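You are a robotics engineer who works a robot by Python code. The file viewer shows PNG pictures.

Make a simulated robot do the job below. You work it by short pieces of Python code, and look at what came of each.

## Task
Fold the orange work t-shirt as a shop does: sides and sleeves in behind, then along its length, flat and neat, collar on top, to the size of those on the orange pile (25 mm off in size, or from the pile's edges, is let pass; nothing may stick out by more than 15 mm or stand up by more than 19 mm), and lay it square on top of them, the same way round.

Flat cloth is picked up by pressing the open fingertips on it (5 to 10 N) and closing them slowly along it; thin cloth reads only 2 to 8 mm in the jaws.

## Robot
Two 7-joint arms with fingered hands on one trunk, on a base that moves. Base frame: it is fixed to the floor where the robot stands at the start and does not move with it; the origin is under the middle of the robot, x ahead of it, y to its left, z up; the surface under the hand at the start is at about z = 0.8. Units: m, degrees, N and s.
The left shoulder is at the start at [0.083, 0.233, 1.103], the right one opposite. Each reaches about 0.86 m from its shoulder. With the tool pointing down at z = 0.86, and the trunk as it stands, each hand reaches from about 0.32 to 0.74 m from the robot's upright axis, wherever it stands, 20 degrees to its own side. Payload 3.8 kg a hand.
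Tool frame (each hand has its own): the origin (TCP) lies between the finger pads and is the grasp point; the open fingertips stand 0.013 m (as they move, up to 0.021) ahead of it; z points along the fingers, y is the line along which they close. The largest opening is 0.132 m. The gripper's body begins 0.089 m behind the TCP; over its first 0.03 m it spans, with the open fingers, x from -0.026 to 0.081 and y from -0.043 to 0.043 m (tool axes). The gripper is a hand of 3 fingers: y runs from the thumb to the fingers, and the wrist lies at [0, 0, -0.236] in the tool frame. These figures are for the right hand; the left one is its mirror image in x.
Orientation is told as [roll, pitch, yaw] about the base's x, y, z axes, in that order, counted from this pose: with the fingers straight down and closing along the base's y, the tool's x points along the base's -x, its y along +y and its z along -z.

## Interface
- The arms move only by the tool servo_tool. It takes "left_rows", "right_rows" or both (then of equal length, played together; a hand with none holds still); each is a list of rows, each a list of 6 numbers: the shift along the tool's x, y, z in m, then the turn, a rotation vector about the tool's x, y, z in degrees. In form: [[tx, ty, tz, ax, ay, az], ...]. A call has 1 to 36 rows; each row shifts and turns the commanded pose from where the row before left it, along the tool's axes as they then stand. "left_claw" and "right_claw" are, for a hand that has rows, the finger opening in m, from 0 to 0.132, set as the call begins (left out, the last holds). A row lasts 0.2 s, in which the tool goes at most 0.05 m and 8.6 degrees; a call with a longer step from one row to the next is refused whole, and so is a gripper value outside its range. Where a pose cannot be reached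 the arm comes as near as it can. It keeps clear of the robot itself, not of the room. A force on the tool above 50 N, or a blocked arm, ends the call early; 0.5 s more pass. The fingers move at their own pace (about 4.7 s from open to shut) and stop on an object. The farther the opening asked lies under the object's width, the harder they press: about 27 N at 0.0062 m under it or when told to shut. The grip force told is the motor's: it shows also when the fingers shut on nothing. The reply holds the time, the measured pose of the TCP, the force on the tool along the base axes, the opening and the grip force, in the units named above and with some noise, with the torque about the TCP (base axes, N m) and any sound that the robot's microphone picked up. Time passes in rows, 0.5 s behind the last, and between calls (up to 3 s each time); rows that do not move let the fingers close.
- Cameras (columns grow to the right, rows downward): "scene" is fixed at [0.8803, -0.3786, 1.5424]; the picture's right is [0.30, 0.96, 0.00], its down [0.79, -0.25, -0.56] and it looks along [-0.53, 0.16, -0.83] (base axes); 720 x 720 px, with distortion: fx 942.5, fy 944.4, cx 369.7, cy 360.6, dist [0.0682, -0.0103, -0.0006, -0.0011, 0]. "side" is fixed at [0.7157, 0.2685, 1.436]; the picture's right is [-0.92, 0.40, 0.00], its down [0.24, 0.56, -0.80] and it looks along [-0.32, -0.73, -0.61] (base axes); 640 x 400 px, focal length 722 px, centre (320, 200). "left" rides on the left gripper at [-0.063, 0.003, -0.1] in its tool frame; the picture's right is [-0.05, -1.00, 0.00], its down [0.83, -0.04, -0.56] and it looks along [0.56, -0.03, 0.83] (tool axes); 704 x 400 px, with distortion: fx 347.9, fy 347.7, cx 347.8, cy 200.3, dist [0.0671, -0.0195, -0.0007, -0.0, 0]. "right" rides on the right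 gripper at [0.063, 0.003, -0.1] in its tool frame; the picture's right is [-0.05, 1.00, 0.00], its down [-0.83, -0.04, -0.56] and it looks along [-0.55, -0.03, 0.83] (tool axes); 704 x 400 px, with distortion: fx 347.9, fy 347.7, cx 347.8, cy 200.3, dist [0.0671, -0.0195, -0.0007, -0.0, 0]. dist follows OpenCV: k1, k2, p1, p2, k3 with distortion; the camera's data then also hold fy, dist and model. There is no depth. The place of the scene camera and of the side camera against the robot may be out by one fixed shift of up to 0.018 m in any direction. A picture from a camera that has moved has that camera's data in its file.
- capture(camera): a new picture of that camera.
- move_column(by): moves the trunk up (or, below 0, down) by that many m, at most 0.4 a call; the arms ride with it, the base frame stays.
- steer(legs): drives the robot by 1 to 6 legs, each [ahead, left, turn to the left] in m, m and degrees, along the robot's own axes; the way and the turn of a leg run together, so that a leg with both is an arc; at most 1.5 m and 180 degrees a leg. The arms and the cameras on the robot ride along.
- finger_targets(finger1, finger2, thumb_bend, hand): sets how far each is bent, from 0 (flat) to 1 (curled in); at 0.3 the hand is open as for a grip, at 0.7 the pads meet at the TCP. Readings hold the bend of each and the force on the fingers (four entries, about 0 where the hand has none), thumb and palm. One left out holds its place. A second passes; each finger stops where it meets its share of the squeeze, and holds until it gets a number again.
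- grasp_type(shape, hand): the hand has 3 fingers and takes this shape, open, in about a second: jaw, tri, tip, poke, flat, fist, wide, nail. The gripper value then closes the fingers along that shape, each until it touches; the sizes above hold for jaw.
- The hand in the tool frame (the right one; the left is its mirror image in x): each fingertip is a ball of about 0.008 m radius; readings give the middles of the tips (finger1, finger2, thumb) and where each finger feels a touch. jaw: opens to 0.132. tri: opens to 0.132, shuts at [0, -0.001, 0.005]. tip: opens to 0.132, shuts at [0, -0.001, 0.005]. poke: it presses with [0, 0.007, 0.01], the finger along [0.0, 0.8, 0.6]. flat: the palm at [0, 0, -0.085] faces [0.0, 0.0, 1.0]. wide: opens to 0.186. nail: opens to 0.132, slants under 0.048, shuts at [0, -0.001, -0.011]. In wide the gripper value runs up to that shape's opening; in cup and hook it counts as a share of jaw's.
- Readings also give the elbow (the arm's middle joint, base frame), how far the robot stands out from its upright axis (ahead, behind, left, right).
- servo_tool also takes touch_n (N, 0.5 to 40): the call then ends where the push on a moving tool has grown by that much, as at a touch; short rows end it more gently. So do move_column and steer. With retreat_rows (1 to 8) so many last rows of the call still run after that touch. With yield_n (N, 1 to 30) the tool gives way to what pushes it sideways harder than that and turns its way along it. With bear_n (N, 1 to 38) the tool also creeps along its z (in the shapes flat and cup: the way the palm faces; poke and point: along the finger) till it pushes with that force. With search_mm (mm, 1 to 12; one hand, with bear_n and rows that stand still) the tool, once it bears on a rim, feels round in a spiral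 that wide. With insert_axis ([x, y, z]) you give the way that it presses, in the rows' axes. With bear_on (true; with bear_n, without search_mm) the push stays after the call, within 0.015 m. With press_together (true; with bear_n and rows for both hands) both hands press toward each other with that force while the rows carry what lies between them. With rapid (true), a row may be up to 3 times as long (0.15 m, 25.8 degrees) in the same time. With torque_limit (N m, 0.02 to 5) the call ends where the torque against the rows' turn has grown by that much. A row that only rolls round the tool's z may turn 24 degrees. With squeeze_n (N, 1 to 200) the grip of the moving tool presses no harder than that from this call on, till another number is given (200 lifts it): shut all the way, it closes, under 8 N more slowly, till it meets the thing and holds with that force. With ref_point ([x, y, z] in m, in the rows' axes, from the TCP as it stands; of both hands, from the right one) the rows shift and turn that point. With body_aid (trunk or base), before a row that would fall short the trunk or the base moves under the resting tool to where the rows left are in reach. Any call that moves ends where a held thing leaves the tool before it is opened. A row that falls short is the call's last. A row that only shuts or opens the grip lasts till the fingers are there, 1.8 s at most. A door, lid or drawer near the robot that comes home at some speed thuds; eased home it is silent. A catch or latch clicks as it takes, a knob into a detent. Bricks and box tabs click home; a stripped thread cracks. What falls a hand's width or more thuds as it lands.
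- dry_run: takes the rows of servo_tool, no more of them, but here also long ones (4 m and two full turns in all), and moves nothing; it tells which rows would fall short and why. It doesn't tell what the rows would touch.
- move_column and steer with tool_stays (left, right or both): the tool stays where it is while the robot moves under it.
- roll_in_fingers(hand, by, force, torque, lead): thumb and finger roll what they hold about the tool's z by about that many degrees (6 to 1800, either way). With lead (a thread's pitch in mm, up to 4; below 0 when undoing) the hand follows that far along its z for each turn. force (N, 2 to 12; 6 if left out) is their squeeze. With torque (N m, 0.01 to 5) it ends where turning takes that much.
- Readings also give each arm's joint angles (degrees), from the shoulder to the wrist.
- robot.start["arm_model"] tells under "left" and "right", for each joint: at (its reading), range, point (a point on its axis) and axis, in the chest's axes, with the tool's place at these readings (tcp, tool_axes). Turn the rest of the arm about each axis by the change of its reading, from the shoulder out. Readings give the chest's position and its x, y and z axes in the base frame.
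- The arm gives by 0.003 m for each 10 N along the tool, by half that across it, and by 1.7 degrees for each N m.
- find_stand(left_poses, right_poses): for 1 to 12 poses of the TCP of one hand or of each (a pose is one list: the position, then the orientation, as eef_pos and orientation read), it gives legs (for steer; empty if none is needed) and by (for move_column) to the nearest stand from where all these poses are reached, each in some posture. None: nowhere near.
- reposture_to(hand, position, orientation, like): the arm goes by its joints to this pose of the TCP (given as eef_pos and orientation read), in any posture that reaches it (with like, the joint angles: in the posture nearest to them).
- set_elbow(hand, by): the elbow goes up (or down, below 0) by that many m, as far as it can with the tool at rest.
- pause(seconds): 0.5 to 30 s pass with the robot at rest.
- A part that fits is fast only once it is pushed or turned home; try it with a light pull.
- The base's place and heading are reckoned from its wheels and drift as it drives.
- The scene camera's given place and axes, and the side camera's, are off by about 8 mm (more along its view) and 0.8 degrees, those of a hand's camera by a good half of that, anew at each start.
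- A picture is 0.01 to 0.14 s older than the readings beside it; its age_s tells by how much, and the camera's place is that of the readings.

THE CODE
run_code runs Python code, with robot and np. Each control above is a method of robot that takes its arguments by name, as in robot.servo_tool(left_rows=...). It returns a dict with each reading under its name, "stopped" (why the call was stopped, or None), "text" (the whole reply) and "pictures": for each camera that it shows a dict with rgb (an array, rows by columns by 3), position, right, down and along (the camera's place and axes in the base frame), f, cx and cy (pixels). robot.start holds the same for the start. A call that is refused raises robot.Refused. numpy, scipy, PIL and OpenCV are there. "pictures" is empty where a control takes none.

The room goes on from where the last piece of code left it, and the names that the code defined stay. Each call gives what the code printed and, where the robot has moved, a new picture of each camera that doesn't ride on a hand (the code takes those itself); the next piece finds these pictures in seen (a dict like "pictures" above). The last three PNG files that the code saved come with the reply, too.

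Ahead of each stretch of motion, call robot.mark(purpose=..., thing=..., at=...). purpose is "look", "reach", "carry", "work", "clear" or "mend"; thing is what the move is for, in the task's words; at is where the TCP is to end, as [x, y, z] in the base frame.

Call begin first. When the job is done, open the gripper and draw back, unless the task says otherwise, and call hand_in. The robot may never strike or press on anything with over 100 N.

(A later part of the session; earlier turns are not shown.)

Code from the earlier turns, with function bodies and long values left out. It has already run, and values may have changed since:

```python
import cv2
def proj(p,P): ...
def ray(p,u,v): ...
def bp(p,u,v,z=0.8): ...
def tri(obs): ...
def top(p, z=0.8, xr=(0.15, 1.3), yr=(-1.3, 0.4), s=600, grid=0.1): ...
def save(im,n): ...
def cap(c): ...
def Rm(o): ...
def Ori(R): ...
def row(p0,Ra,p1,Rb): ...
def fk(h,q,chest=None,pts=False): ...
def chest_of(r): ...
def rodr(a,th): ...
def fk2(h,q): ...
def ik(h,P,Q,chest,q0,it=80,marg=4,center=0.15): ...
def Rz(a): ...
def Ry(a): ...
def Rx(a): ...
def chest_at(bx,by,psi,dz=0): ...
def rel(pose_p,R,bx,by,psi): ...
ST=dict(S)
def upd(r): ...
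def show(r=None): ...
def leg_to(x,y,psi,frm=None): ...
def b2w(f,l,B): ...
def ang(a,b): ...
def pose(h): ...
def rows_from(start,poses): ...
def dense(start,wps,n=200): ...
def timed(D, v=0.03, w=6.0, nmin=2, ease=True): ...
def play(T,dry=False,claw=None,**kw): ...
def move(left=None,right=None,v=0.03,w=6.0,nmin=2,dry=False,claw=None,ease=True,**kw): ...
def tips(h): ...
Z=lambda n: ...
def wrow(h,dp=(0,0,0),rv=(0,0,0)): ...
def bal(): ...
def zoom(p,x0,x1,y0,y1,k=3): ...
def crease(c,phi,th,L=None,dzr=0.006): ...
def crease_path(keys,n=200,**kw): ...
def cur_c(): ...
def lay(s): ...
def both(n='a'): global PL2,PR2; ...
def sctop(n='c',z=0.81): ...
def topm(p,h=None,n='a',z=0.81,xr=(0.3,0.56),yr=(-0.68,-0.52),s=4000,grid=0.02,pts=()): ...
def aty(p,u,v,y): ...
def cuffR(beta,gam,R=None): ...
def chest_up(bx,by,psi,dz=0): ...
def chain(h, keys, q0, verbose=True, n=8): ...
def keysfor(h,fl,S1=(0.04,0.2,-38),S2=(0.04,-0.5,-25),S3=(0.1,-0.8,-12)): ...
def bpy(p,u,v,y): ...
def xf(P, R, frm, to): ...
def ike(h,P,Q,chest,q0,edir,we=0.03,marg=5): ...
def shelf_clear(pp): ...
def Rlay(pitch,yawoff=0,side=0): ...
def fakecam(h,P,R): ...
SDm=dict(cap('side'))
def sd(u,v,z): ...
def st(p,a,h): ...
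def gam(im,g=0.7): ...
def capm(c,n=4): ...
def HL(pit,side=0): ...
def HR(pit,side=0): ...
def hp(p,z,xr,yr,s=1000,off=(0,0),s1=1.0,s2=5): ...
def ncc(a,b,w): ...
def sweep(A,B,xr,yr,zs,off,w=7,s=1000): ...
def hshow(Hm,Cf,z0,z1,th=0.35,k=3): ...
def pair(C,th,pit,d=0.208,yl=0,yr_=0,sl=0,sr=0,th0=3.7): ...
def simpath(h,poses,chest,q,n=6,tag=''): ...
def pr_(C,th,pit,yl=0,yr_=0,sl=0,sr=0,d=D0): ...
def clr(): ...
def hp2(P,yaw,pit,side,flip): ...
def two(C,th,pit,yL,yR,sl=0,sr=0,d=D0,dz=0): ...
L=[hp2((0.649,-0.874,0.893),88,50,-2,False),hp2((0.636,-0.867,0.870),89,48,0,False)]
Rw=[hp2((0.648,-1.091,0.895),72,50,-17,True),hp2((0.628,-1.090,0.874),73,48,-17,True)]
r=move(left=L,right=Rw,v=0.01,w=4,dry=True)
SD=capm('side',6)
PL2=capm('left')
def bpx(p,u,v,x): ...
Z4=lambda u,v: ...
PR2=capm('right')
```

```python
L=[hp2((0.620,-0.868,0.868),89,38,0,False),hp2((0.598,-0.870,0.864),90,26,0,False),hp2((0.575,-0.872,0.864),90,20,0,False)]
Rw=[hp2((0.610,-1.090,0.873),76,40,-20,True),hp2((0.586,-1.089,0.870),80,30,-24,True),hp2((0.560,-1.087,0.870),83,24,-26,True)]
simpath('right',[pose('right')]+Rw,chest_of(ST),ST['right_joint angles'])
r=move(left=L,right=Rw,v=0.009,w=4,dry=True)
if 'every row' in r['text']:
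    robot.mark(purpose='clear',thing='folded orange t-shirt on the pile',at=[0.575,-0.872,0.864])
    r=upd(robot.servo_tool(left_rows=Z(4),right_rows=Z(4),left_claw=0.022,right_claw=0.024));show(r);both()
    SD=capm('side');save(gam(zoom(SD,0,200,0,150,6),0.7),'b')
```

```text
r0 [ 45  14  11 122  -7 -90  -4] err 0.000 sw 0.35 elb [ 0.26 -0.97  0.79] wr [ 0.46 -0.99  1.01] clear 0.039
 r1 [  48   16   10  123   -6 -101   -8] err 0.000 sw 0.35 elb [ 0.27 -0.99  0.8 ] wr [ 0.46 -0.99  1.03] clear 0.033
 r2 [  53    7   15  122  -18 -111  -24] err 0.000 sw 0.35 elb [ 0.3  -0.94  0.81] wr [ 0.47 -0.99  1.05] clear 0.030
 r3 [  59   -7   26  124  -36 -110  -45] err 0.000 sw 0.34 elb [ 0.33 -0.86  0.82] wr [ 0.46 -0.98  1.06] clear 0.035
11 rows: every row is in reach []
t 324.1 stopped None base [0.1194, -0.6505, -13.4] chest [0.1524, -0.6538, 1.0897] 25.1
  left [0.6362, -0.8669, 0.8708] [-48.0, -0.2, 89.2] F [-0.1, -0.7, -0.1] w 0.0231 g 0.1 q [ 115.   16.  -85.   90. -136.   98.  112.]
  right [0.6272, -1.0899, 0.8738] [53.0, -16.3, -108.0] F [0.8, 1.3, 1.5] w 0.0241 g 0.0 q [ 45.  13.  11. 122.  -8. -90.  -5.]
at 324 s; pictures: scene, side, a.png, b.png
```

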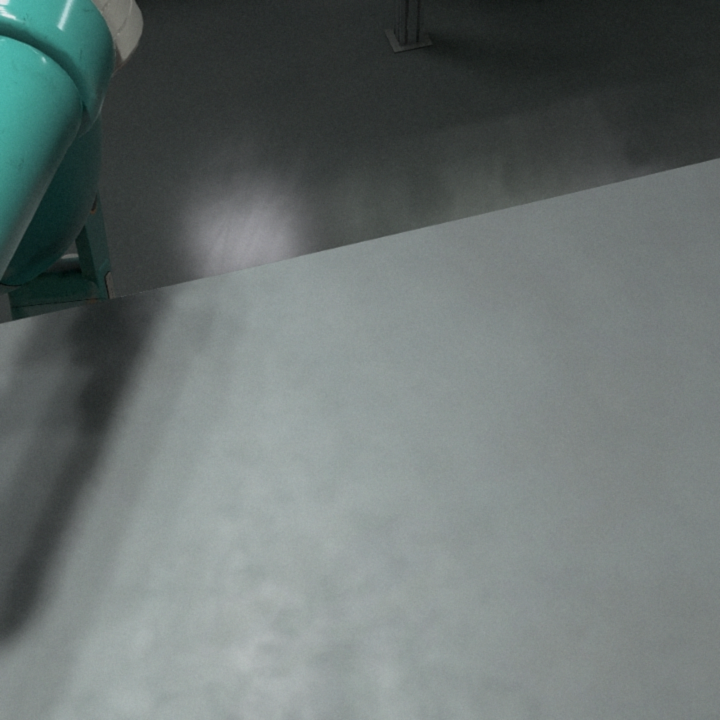

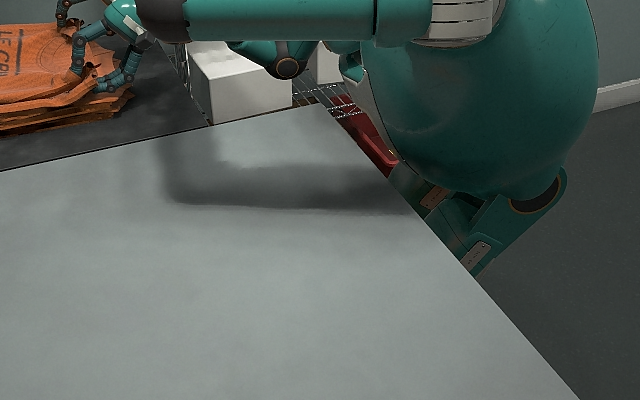

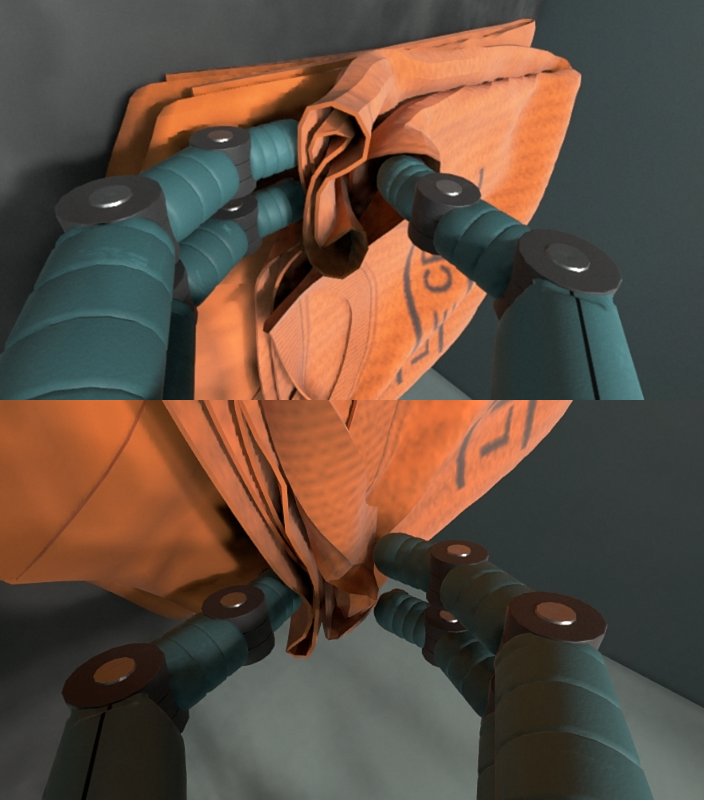

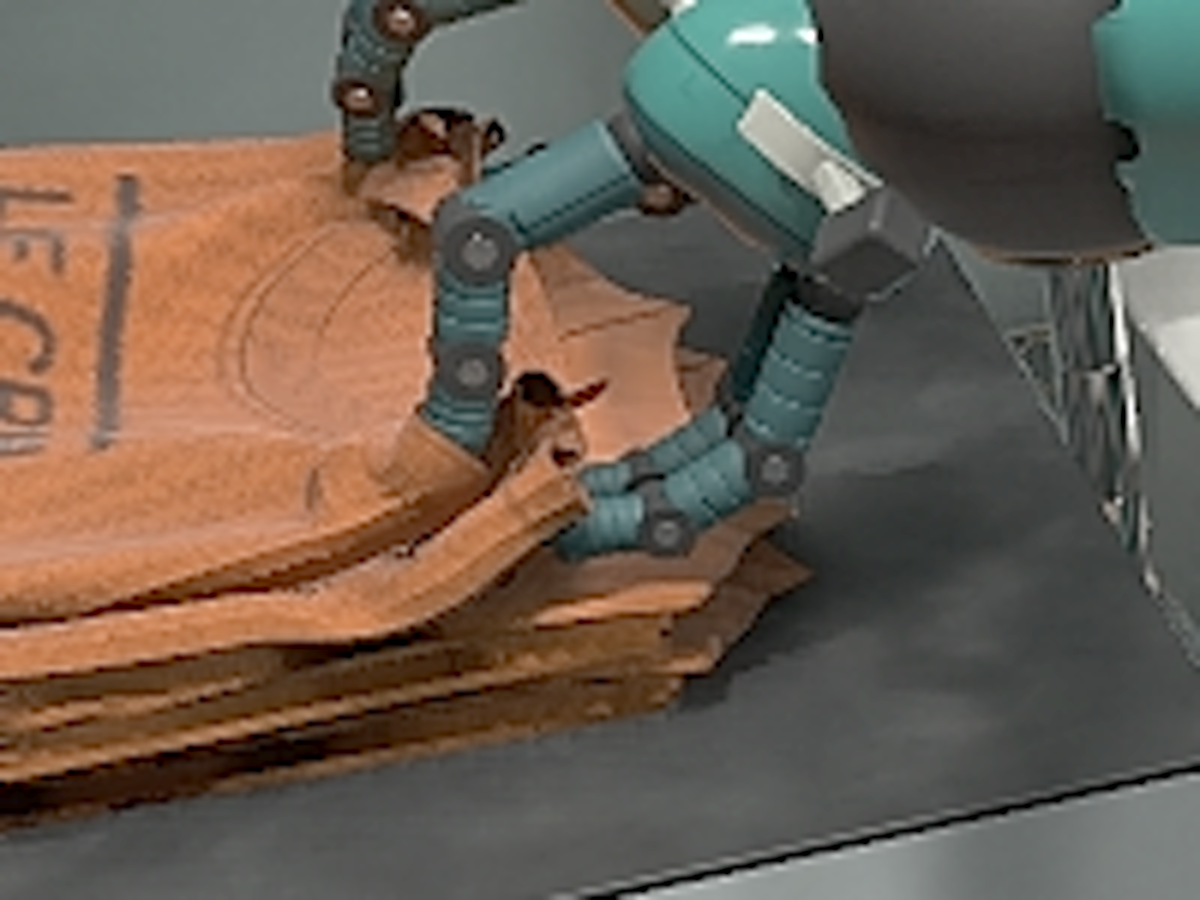

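```python
L=[hp2((0.620,-0.868,0.869),89,40,0,False),hp2((0.596,-0.870,0.866),90,30,0,False),hp2((0.566,-0.872,0.866),90,24,0,False)]
Rw=[hp2((0.610,-1.090,0.874),75,43,-20,True),hp2((0.586,-1.089,0.872),78,36,-23,True),hp2((0.560,-1.087,0.871),80,32,-25,True)]
simpath('right',[pose('right')]+Rw,chest_of(ST),ST['right_joint angles'])
r=move(left=L,right=Rw,v=0.009,w=4,dry=True)
if 'every row' in r['text']:
    robot.mark(purpose='work',thing='brush the collar of the orange t-shirt flat',at=[0.566,-0.872,0.866])
    move(left=L,right=Rw,v=0.009,w=4);clr();both()
    SD=capm('side');save(gam(zoom(SD,0,200,0,150,6),0.7),'b')
```

```text
r0 [ 45  13  11 122  -7 -91  -4] err 0.000 sw 0.35 elb [ 0.26 -0.97  0.79] wr [ 0.46 -0.99  1.01] clear 0.039
 r1 [ 46  15  10 124  -7 -97  -7] err 0.000 sw 0.34 elb [ 0.26 -0.98  0.8 ] wr [ 0.45 -0.99  1.02] clear 0.035
 r2 [  47   16    9  126   -8 -107  -11] err 0.000 sw 0.34 elb [ 0.27 -0.99  0.8 ] wr [ 0.45 -0.99  1.04] clear 0.031
 r3 [  49    6   15  129  -18 -111  -26] err 0.000 sw 0.32 elb [ 0.28 -0.94  0.79] wr [ 0.44 -0.98  1.04] clear 0.024
11 rows: every row is in reach []
t 326.9 stopped None base [0.1194, -0.6505, -13.4] chest [0.1524, -0.6537, 1.0897] 25.1
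  left [0.566, -0.8716, 0.8657] [-24.0, 0.1, 89.9] F [-0.2, -0.2, -0.3] w 0.0231 g 0.0 q [ 112.   16.  -73.   88. -117.   99.  107.]
  right [0.5609, -1.087, 0.8707] [37.0, -24.5, -101.3] F [0.9, 0.8, 1.3] w 0.0241 g 0.1 q [  46.   18.    8.  129.   -8. -113.  -12.]
elbow [ 0.26  -0.996  0.801] wrist [ 0.437 -0.983  1.042] clear 0.023
at 327 s; pictures: scene, side, a.png, b.png
```

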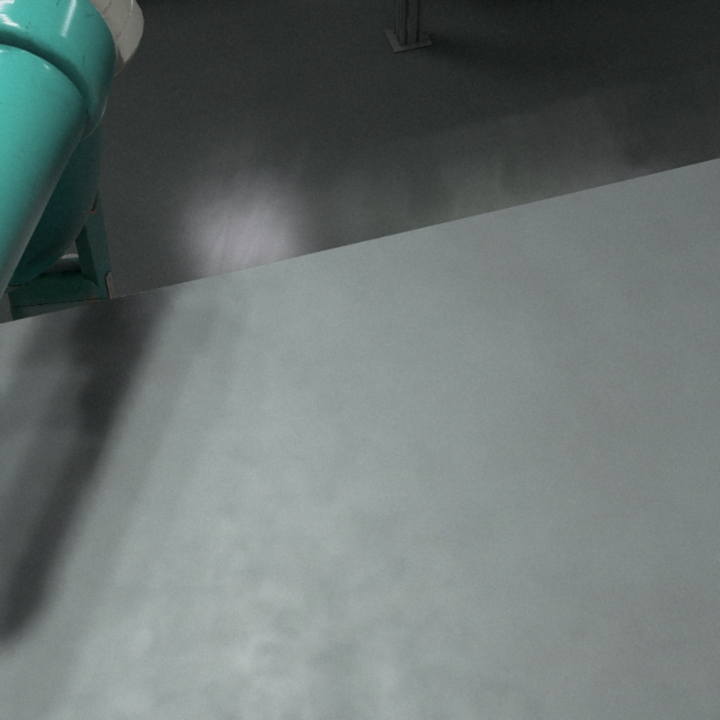

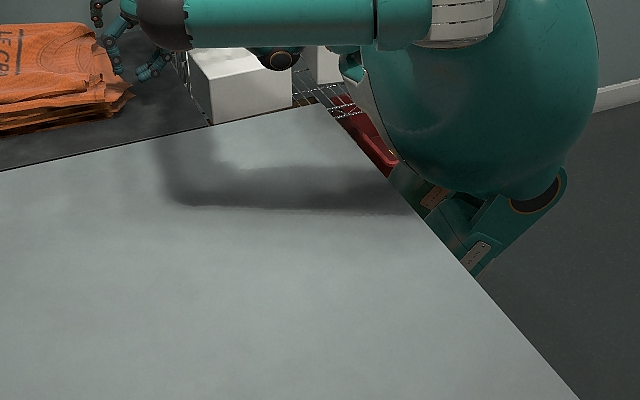

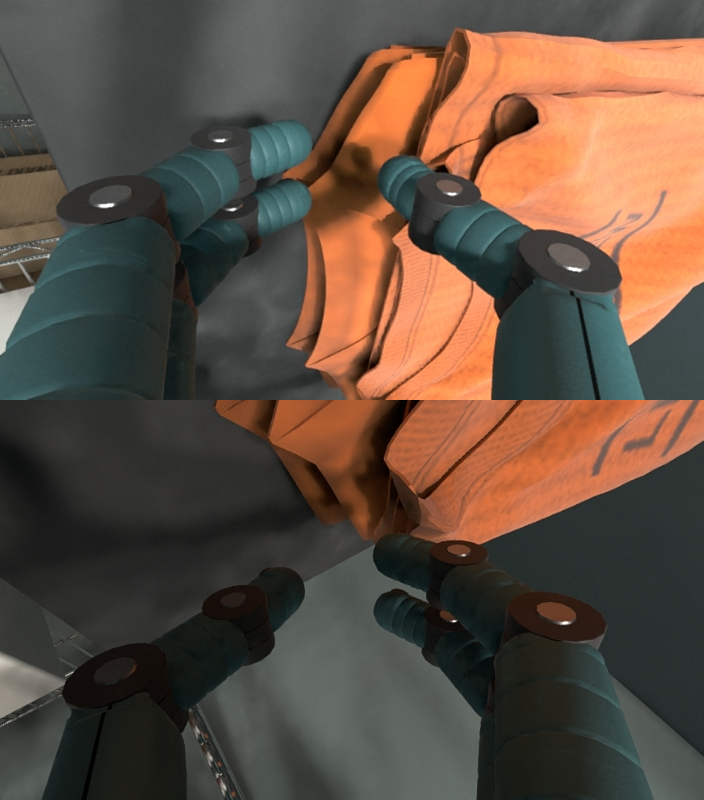

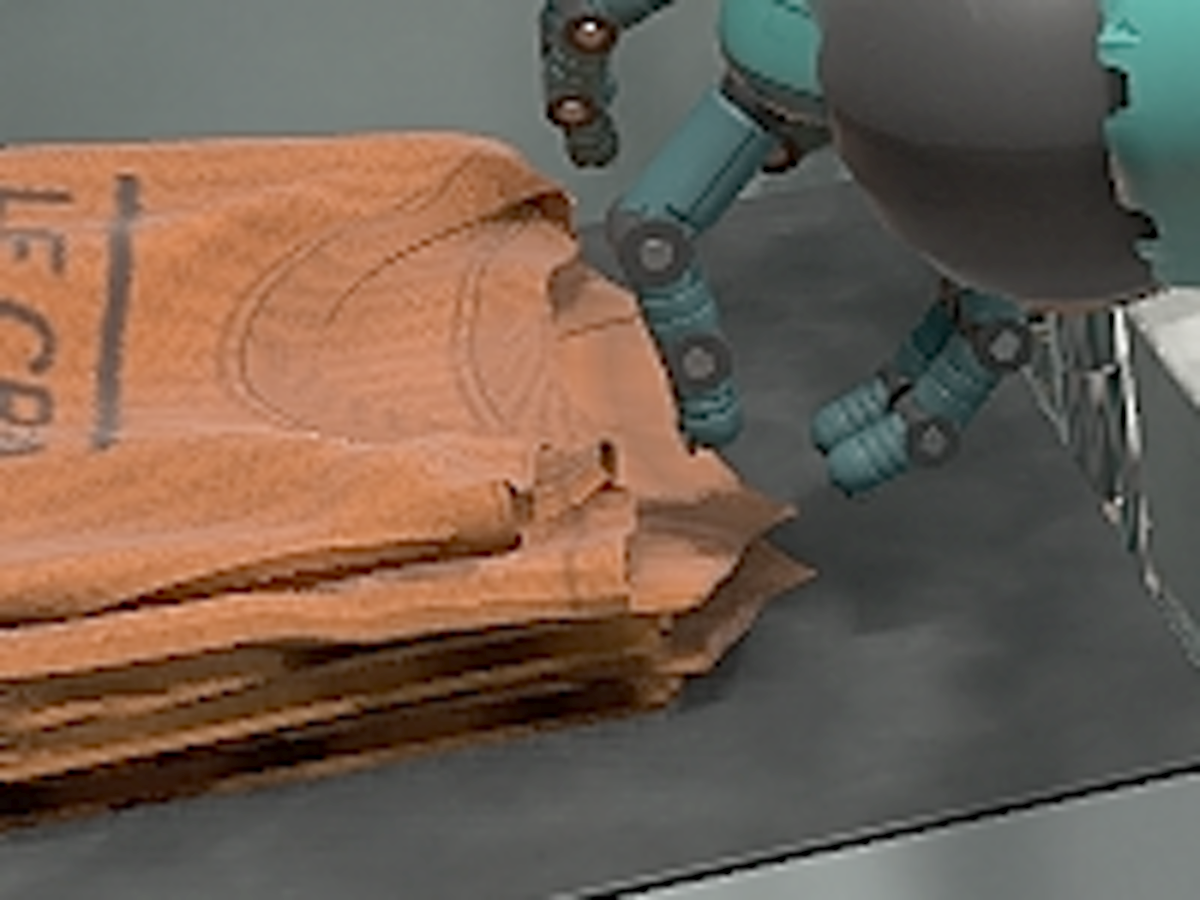

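```python
import inspect
print(pose('left'), pose('right'))
```

```text
(array([ 0.566, -0.872,  0.866]), array([[-0.002, -0.914,  0.407],
       [-1.   ,  0.001, -0.002],
       [ 0.002, -0.407, -0.914]])) (array([ 0.561, -1.087,  0.871]), array([[ 0.178,  0.832,  0.525],
       [ 0.892,  0.088, -0.443],
       [-0.415,  0.548, -0.727]]))
at 327 s; pictures: none, as the robot has not moved
```

```python
SD=capm('side',6);PL2=capm('left',4);PR2=capm('right',4)
save(cv2.resize(SD['rgb'],None,fx=2,fy=2,interpolation=cv2.INTER_CUBIC),'a')
save(cv2.resize(gam(PL2['rgb']),None,fx=2,fy=2,interpolation=cv2.INTER_CUBIC),'b')
save(cv2.resize(gam(PR2['rgb']),None,fx=2,fy=2,interpolation=cv2.INTER_CUBIC),'c')
print(PL2['position'],PL2['along'],PR2['position'],PR2['along'])
```

```text
[ 0.522 -0.809  0.956] [ 0.364 -0.556 -0.747] [ 0.522 -0.987  0.919] [ 0.314 -0.865 -0.391]
at 327 s; pictures: a.png, b.png, c.png
```

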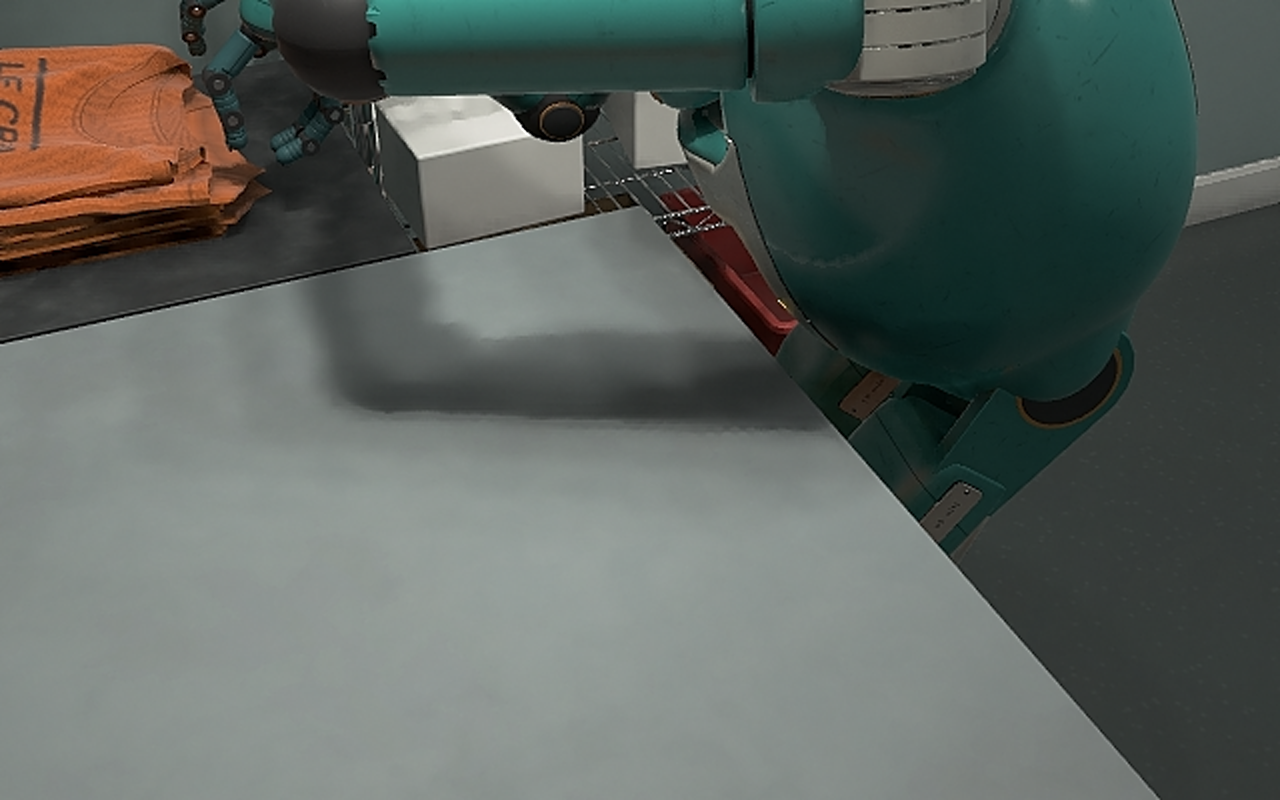

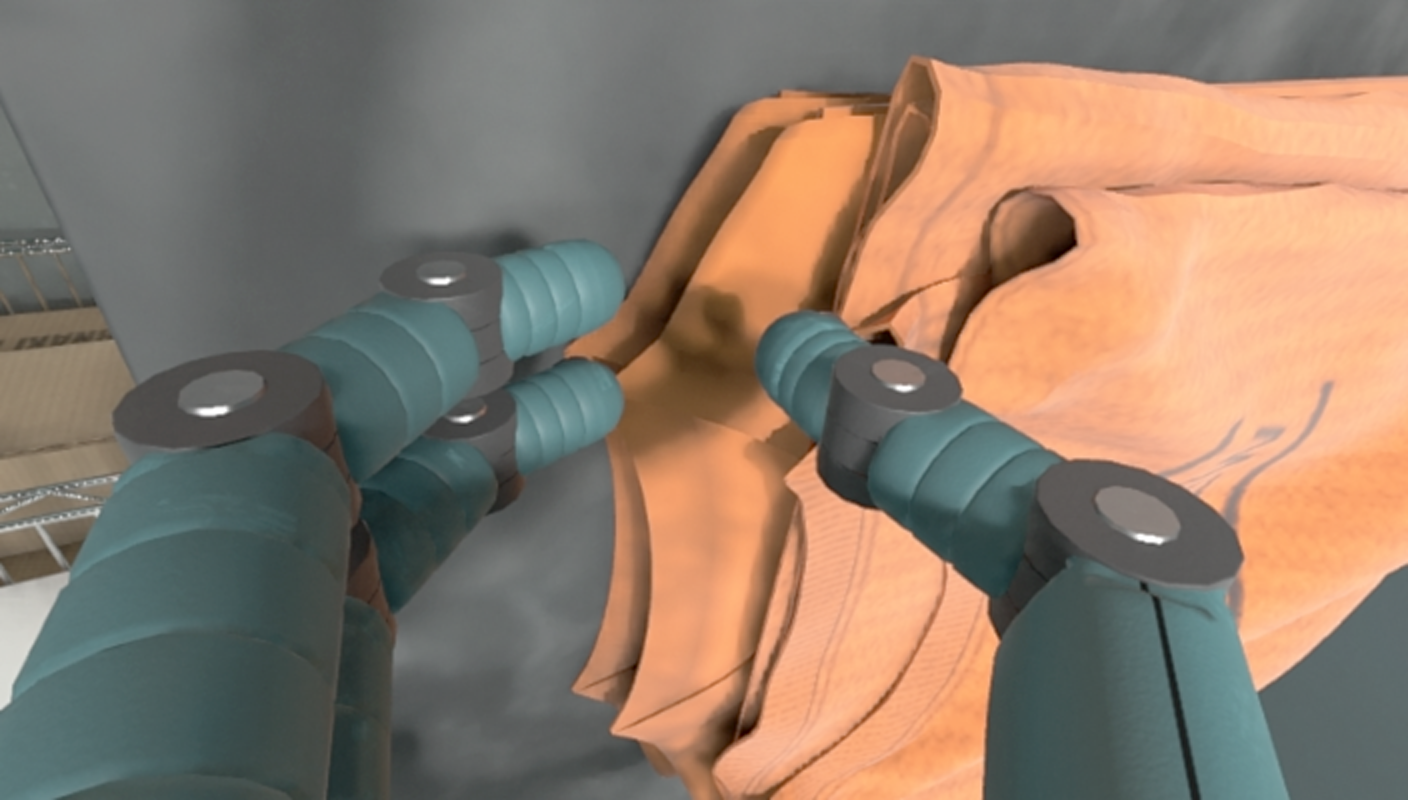

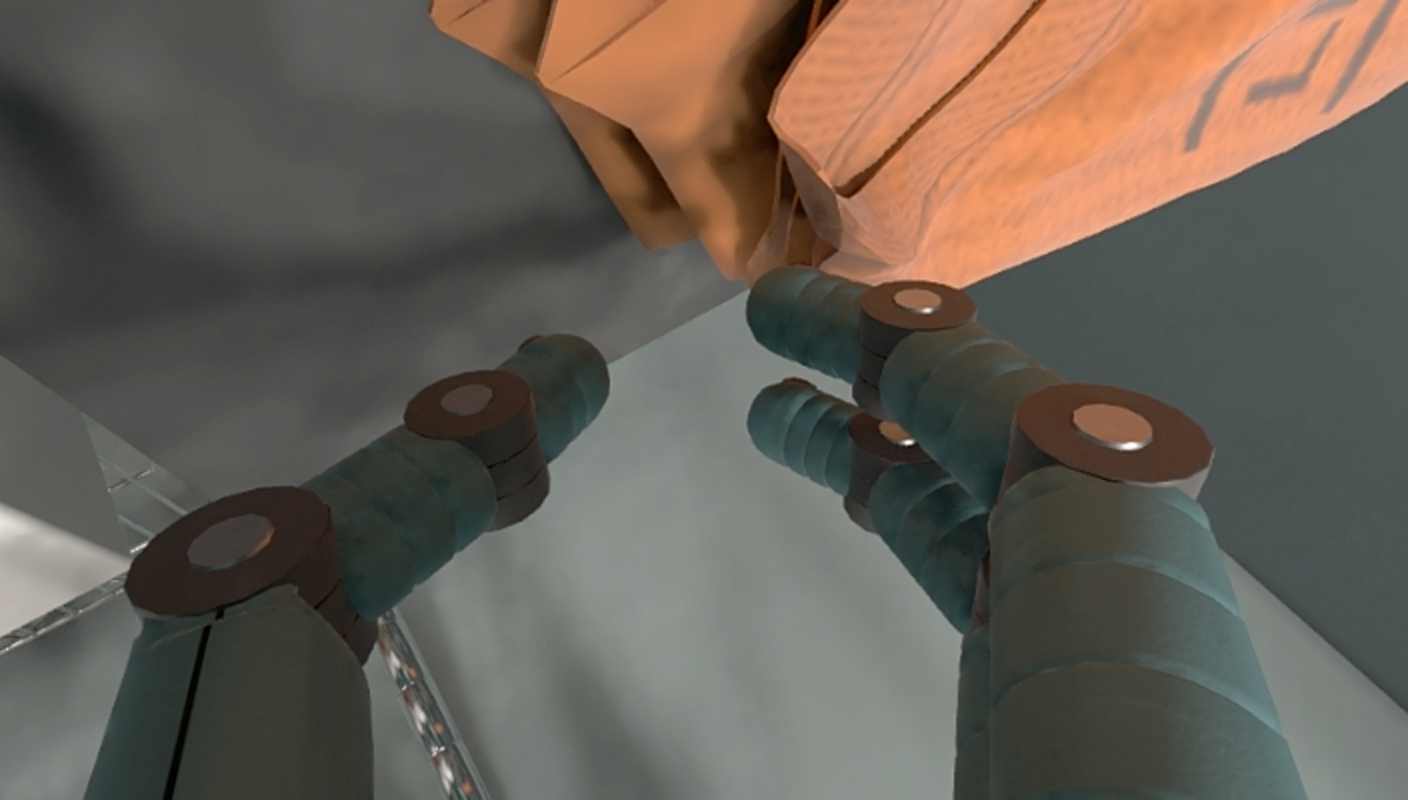

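```python
save(gam(zoom(SD,0,200,0,150,6),0.8),'a')
save(gam(zoom(SDm,0,200,0,150,6),0.8),'b')
topm(PL2,'left','c',z=0.848,xr=(0.54,0.80),yr=(-1.15,-0.80),s=3600,grid=0.02)
```

```text
at 327 s; pictures: a.png, b.png, c.png
```

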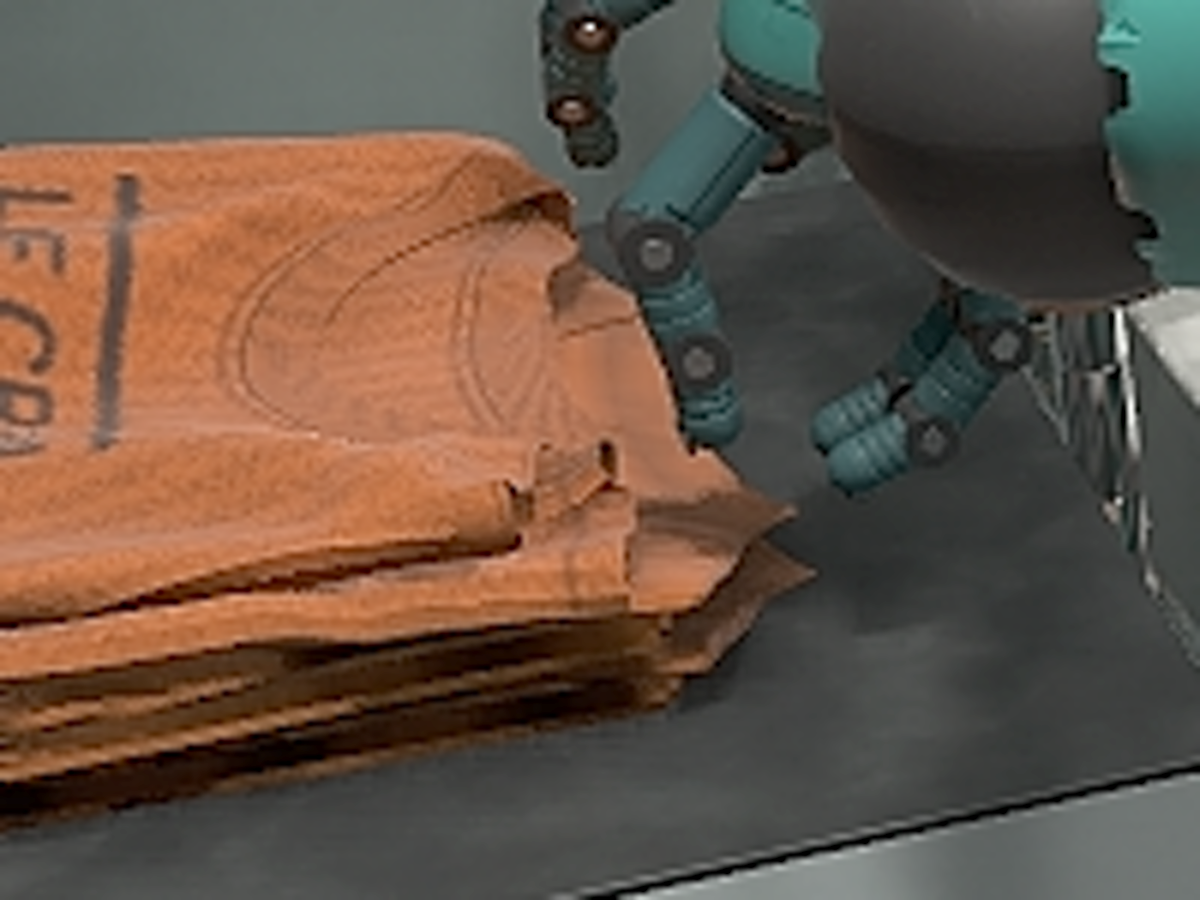

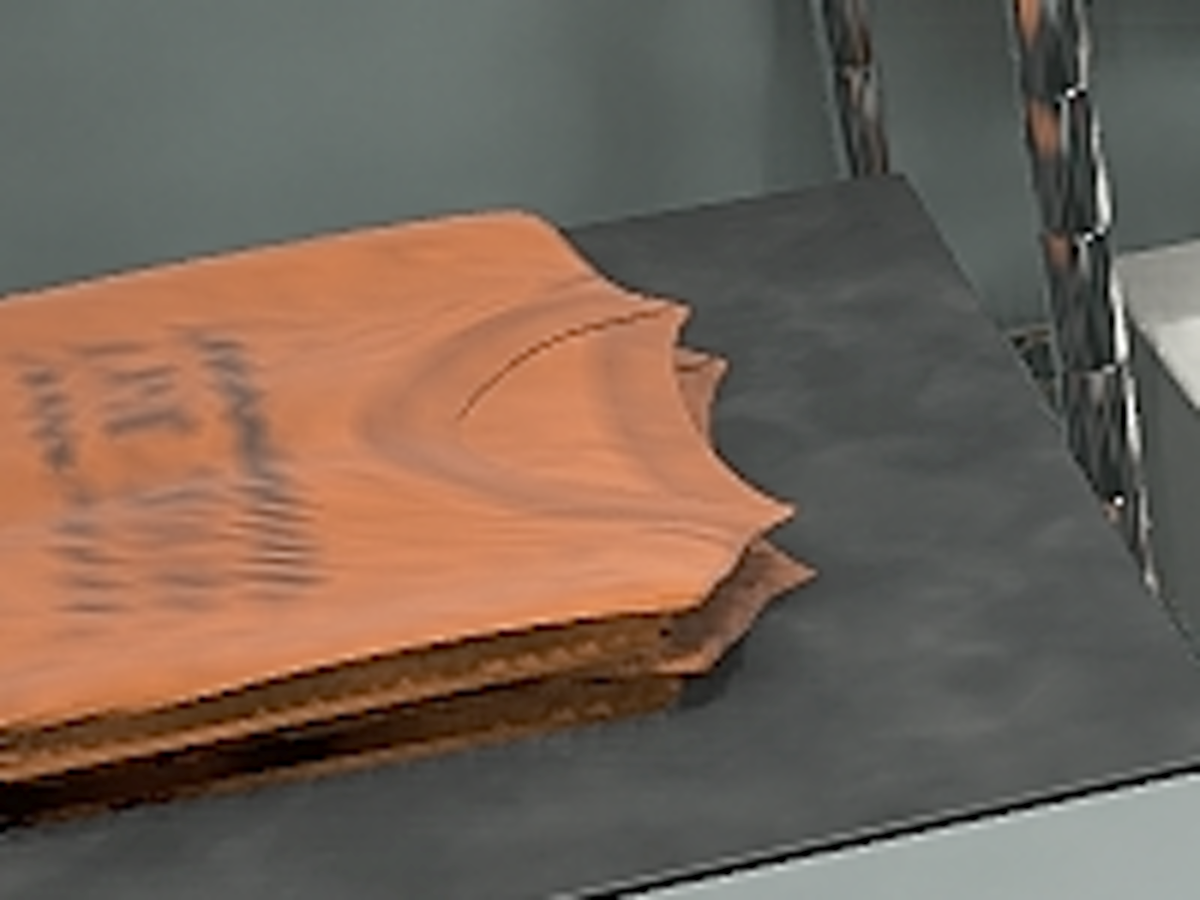

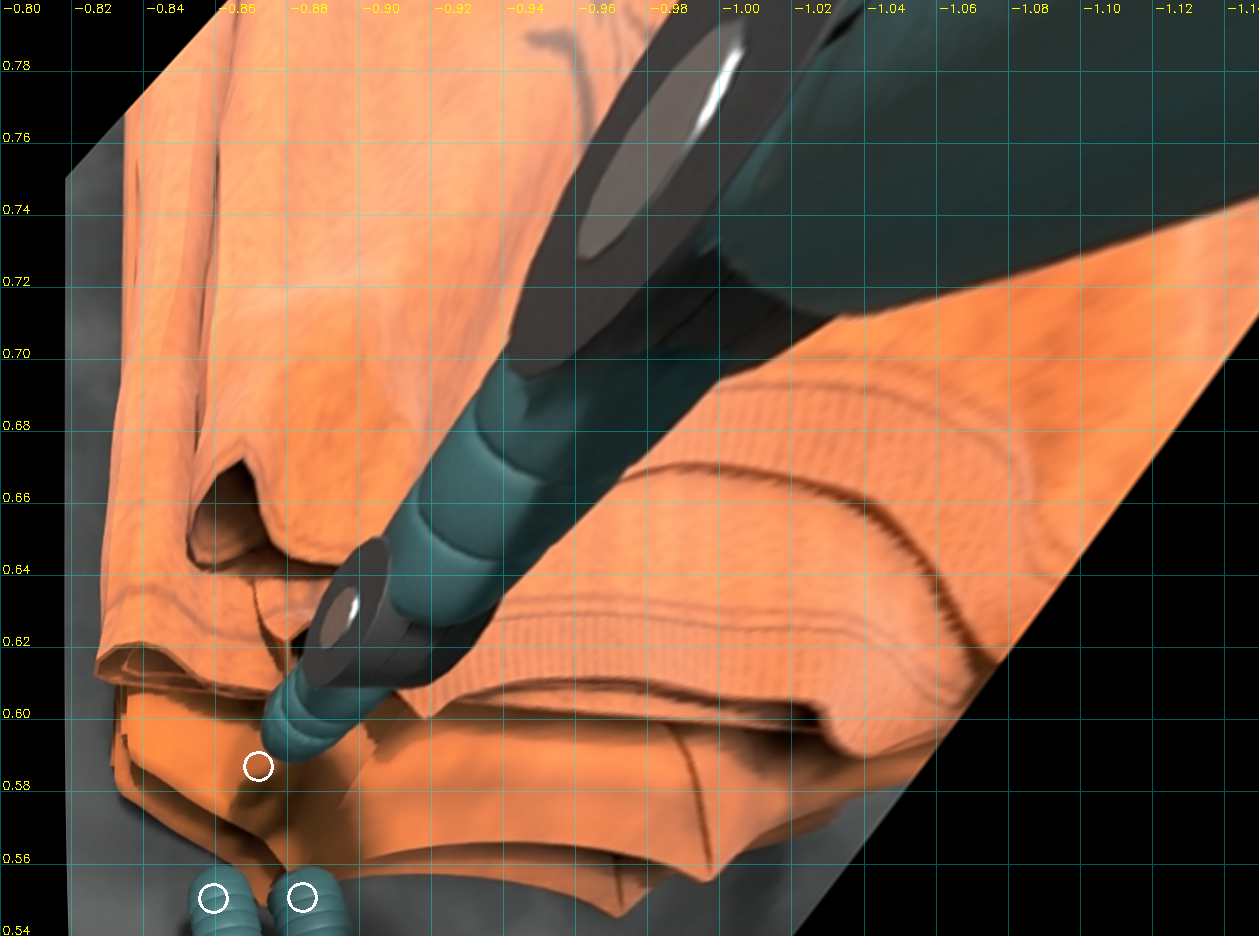

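```python
print([ (j['range']) for j in robot.start['arm_model']['left']['joints']] if 'joints' in robot.start['arm_model']['left'] else robot.start['arm_model']['left'])
T=tips('left');print(T)
print('side proj of left tips',proj(SD,np.array(T))*6)
print('left proj of left tips',proj(PL2,np.array(T))*2)
for nm,a,b in [('mouth top',(1078,235),(505,482)),('mouth bottom out',(992,215),(520,543)),('hem corner',(915,60),(628,590)),('pile tip +y',(568,352),(815,573)),('curl',(885,338),(607,450))]:
    print(nm,tri([(PL2,a[0]/2,a[1]/2),(SD,b[0]/6,b[1]/6)]))
q0=np.array(ST['left_joint angles']);ch=chest_of(ST)
P=[0.665,-0.865,0.86]
for tag,yaw,pit,side,flip in [('a',0,15,0,False),('b',20,15,0,False),('c',0,15,0,True),('d',20,15,0,True),('e',35,15,0,False)]:
    simpath('left',[pose('left'),hp2([0.6,-0.865,0.90],yaw,pit,side,flip),hp2(P,yaw,pit,side,flip)],ch,q0,n=10,tag=tag)
```

```text
{'at': [128.69, 44.12, -74.54, 99.3, -71.28, 93.73, -5.39], 'range': [[-66.0, 170.0], [-23.0, 147.0], [-147.0, 147.0], [2.0, 144.0], [-164.0, 164.0], [-115.0, 115.0], [-172.0, 172.0]], 'point': [[0.02, 0.1739, 0.0], [0.0359, 0.2331, 0.0317], [0.1032, 0.259, 0.0961], [0.2654, 0.291, 0.2526], [0.2922, 0.1996, 0.282], [0.3042, -0.0015, 0.3013], [0.3276, -0.0013, 0.2515]], 'axis': [[0.0, -0.9553, -0.2955], [-0.6251, -0.2307, 0.7457], [-0.6959, -0.2679, -0.6663], [0.6967, -0.0271, -0.7168], [-0.0593, 0.9937, -0.0951], [0.9007, 0.0943, 0.4242], [-0.4257, -0.0043, 0.9048]], 'slides': [False, False, False, False, False, False, False], 'tcp': [0.4048, -0.0005, 0.0874], 'tool_axes': [[-0.9049, -0.0004, -0.4257], [-0.0022, 1.0, 0.0037], [0.4257, 0.0043, -0.9048]]}
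[[ 0.551 -0.859  0.853]
 [ 0.551 -0.884  0.853]
 [ 0.587 -0.872  0.87 ]]
side proj of left tips [[857.455 483.105]
 [837.868 445.588]
 [708.692 433.578]]
left proj of left tips [[581.341 292.427]
 [587.726 414.919]
 [814.703 370.94 ]]
mouth top (array([ 0.643, -0.855,  0.872]), [np.float64(0.003312095906578379), np.float64(0.0033120959065783186)])
mouth bottom out (array([ 0.642, -0.858,  0.852]), [np.float64(0.0032817308937954227), np.float64(0.0032817308937956938)])
hem corner (array([ 0.618, -0.829,  0.847]), [np.float64(0.003617253915821085), np.float64(0.0036172539158212036)])
pile tip +y (array([ 0.56 , -0.899,  0.806]), [np.float64(0.0011143581904369175), np.float64(0.001114358190437269)])
curl (array([ 0.612, -0.876,  0.865]), [np.float64(0.004687291317996301), np.float64(0.0046872913179964466)])
 al0 [ 114   16  -75   88 -115   97  108] err 0.000 sw 0.49 elb [ 0.54 -0.58  1.09] wr [ 0.47 -0.87  1.08] clear 0.167
 al1 [117  31 -76  82 -85  75  -1] err 0.000 sw 0.51 elb [ 0.57 -0.51  1.13] wr [ 0.6  -0.8   1.13] clear 0.181
 al2 [115  28 -79  66 -83  72 -15] err 0.000 sw 0.55 elb [ 0.56 -0.52  1.11] wr [ 0.67 -0.8   1.09] clear 0.245
 bl0 [ 114   16  -75   88 -115   97  108] err 0.000 sw 0.49 elb [ 0.54 -0.58  1.09] wr [ 0.47 -0.87  1.08] clear 0.167
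 bl1 [119  31 -78  86 -90  74  24] err 0.000 sw 0.50 elb [ 0.57 -0.51  1.13] wr [ 0.58 -0.81  1.13] clear 0.178
 bl2 [116  29 -81  71 -88  70  11] err 0.000 sw 0.54 elb [ 0.56 -0.52  1.11] wr [ 0.64 -0.81  1.09] clear 0.239
 cl0 [ 114   16  -75   88 -115   97  108] err 0.000 sw 0.49 elb [ 0.54 -0.58  1.09] wr [ 0.47 -0.87  1.08] clear 0.167
 cl1 [  91   10  -29   80 -128  111  168] err 0.002 sw 0.51 elb [ 0.52 -0.56  0.97] wr [ 0.6  -0.8   1.13] clear 0.168
 cl2 [  99   19  -46   65 -113   92  162] err 0.000 sw 0.55 elb [ 0.55 -0.54  1.02] wr [ 0.67 -0.8   1.09] clear 0.245
 dl0 [ 114   16  -75   88 -115   97  108] err 0.000 sw 0.49 elb [ 0.54 -0.58  1.09] wr [ 0.47 -0.87  1.08] clear 0.167
 dl1 [  86   -5  -12   77 -157  111  168] err 0.044 sw 0.52 elb [ 0.47 -0.61  0.93] wr [ 0.6  -0.82  1.11] clear 0.167
 dl2 [  87    0  -13   69 -155  109  168] err 0.040 sw 0.54 elb [ 0.49 -0.6   0.94] wr [ 0.64 -0.81  1.09] clear 0.241
 el0 [ 114   16  -75   88 -115   97  108] err 0.000 sw 0.49 elb [ 0.54 -0.58  1.09] wr [ 0.47 -0.87  1.08] clear 0.167
 el1 [120  30 -79  87 -92  76  42] err 0.000 sw 0.49 elb [ 0.56 -0.52  1.14] wr [ 0.56 -0.81  1.13] clear 0.176
 el2 [117  28 -83  72 -91  70  29] err 0.000 sw 0.54 elb [ 0.56 -0.53  1.12] wr [ 0.63 -0.81  1.09] clear 0.233
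at 327 s; pictures: none, as the robot has not moved
```

```python
robot.mark(purpose="mend",thing="left shoulder of the orange t-shirt",at=[0.667,-0.867,0.888])
wp=[hp2([0.585,-0.868,0.897],65,18,0,False),hp2([0.64,-0.867,0.90],25,13,0,False),hp2([0.667,-0.867,0.888],8,12,0,False)]
r=move(left=wp,dry=True,v=0.025,w=7);print(r['text'][:200])
if 'every row' in r['text']:
    r=move(left=wp,v=0.025,w=7,claw={'left':0.028});show(r)
    SD2=capm('side',6);PL3=capm('left',4)
    save(gam(zoom(SD2,0,200,0,150,6),0.8),'a')
    save(cv2.resize(gam(PL3['rgb']),None,fx=2,fy=2,interpolation=cv2.INTER_CUBIC),'b')
    print(tips('left'))
```

```text
14 rows: every row is in reach []
every row is in reach
left fingertips at the last pose, as now bent (base frame): [[0.676, -0.848, 0.879], [0.652, -0.851, 0.879], [0.67, -0.888, 0.889]]
t 330.1 stopped None base [0.1194, -0.6505, -13.4] chest [0.1524, -0.6537, 1.0897] 25.1
  left [0.6673, -0.8672, 0.8882] [-12.1, 0.4, 8.1] F [0.0, -0.4, -0.2] w 0.0279 g 0.1 q [112.  24. -65.  63. -95.  85.  -6.]
  right [0.5611, -1.0868, 0.8707] [37.0, -24.5, -101.3] F [0.7, 0.7, 1.3] w 0.0241 g 0.1 q [  46.   18.    8.  129.   -8. -113.  -12.]
t 330.1 stopped None base [0.1194, -0.6505, -13.4] chest [0.1524, -0.6537, 1.0897] 25.1
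  left [0.6673, -0.8672, 0.8882] [-12.1, 0.4, 8.1] F [0.0, -0.4, -0.2] w 0.0279 g 0.1 q [112.  24. -65.  63. -95.  85.  -6.]
  right [0.5611, -1.0868, 0.8707] [37.0, -24.5, -101.3] F [0.7, 0.7, 1.3] w 0.0241 g 0.1 q [  46.   18.    8.  129.   -8. -113.  -12.]
[[ 0.676 -0.846  0.878]
 [ 0.652 -0.848  0.88 ]
 [ 0.67  -0.89   0.889]]
at 330 s; pictures: scene, side, a.png, b.png
```

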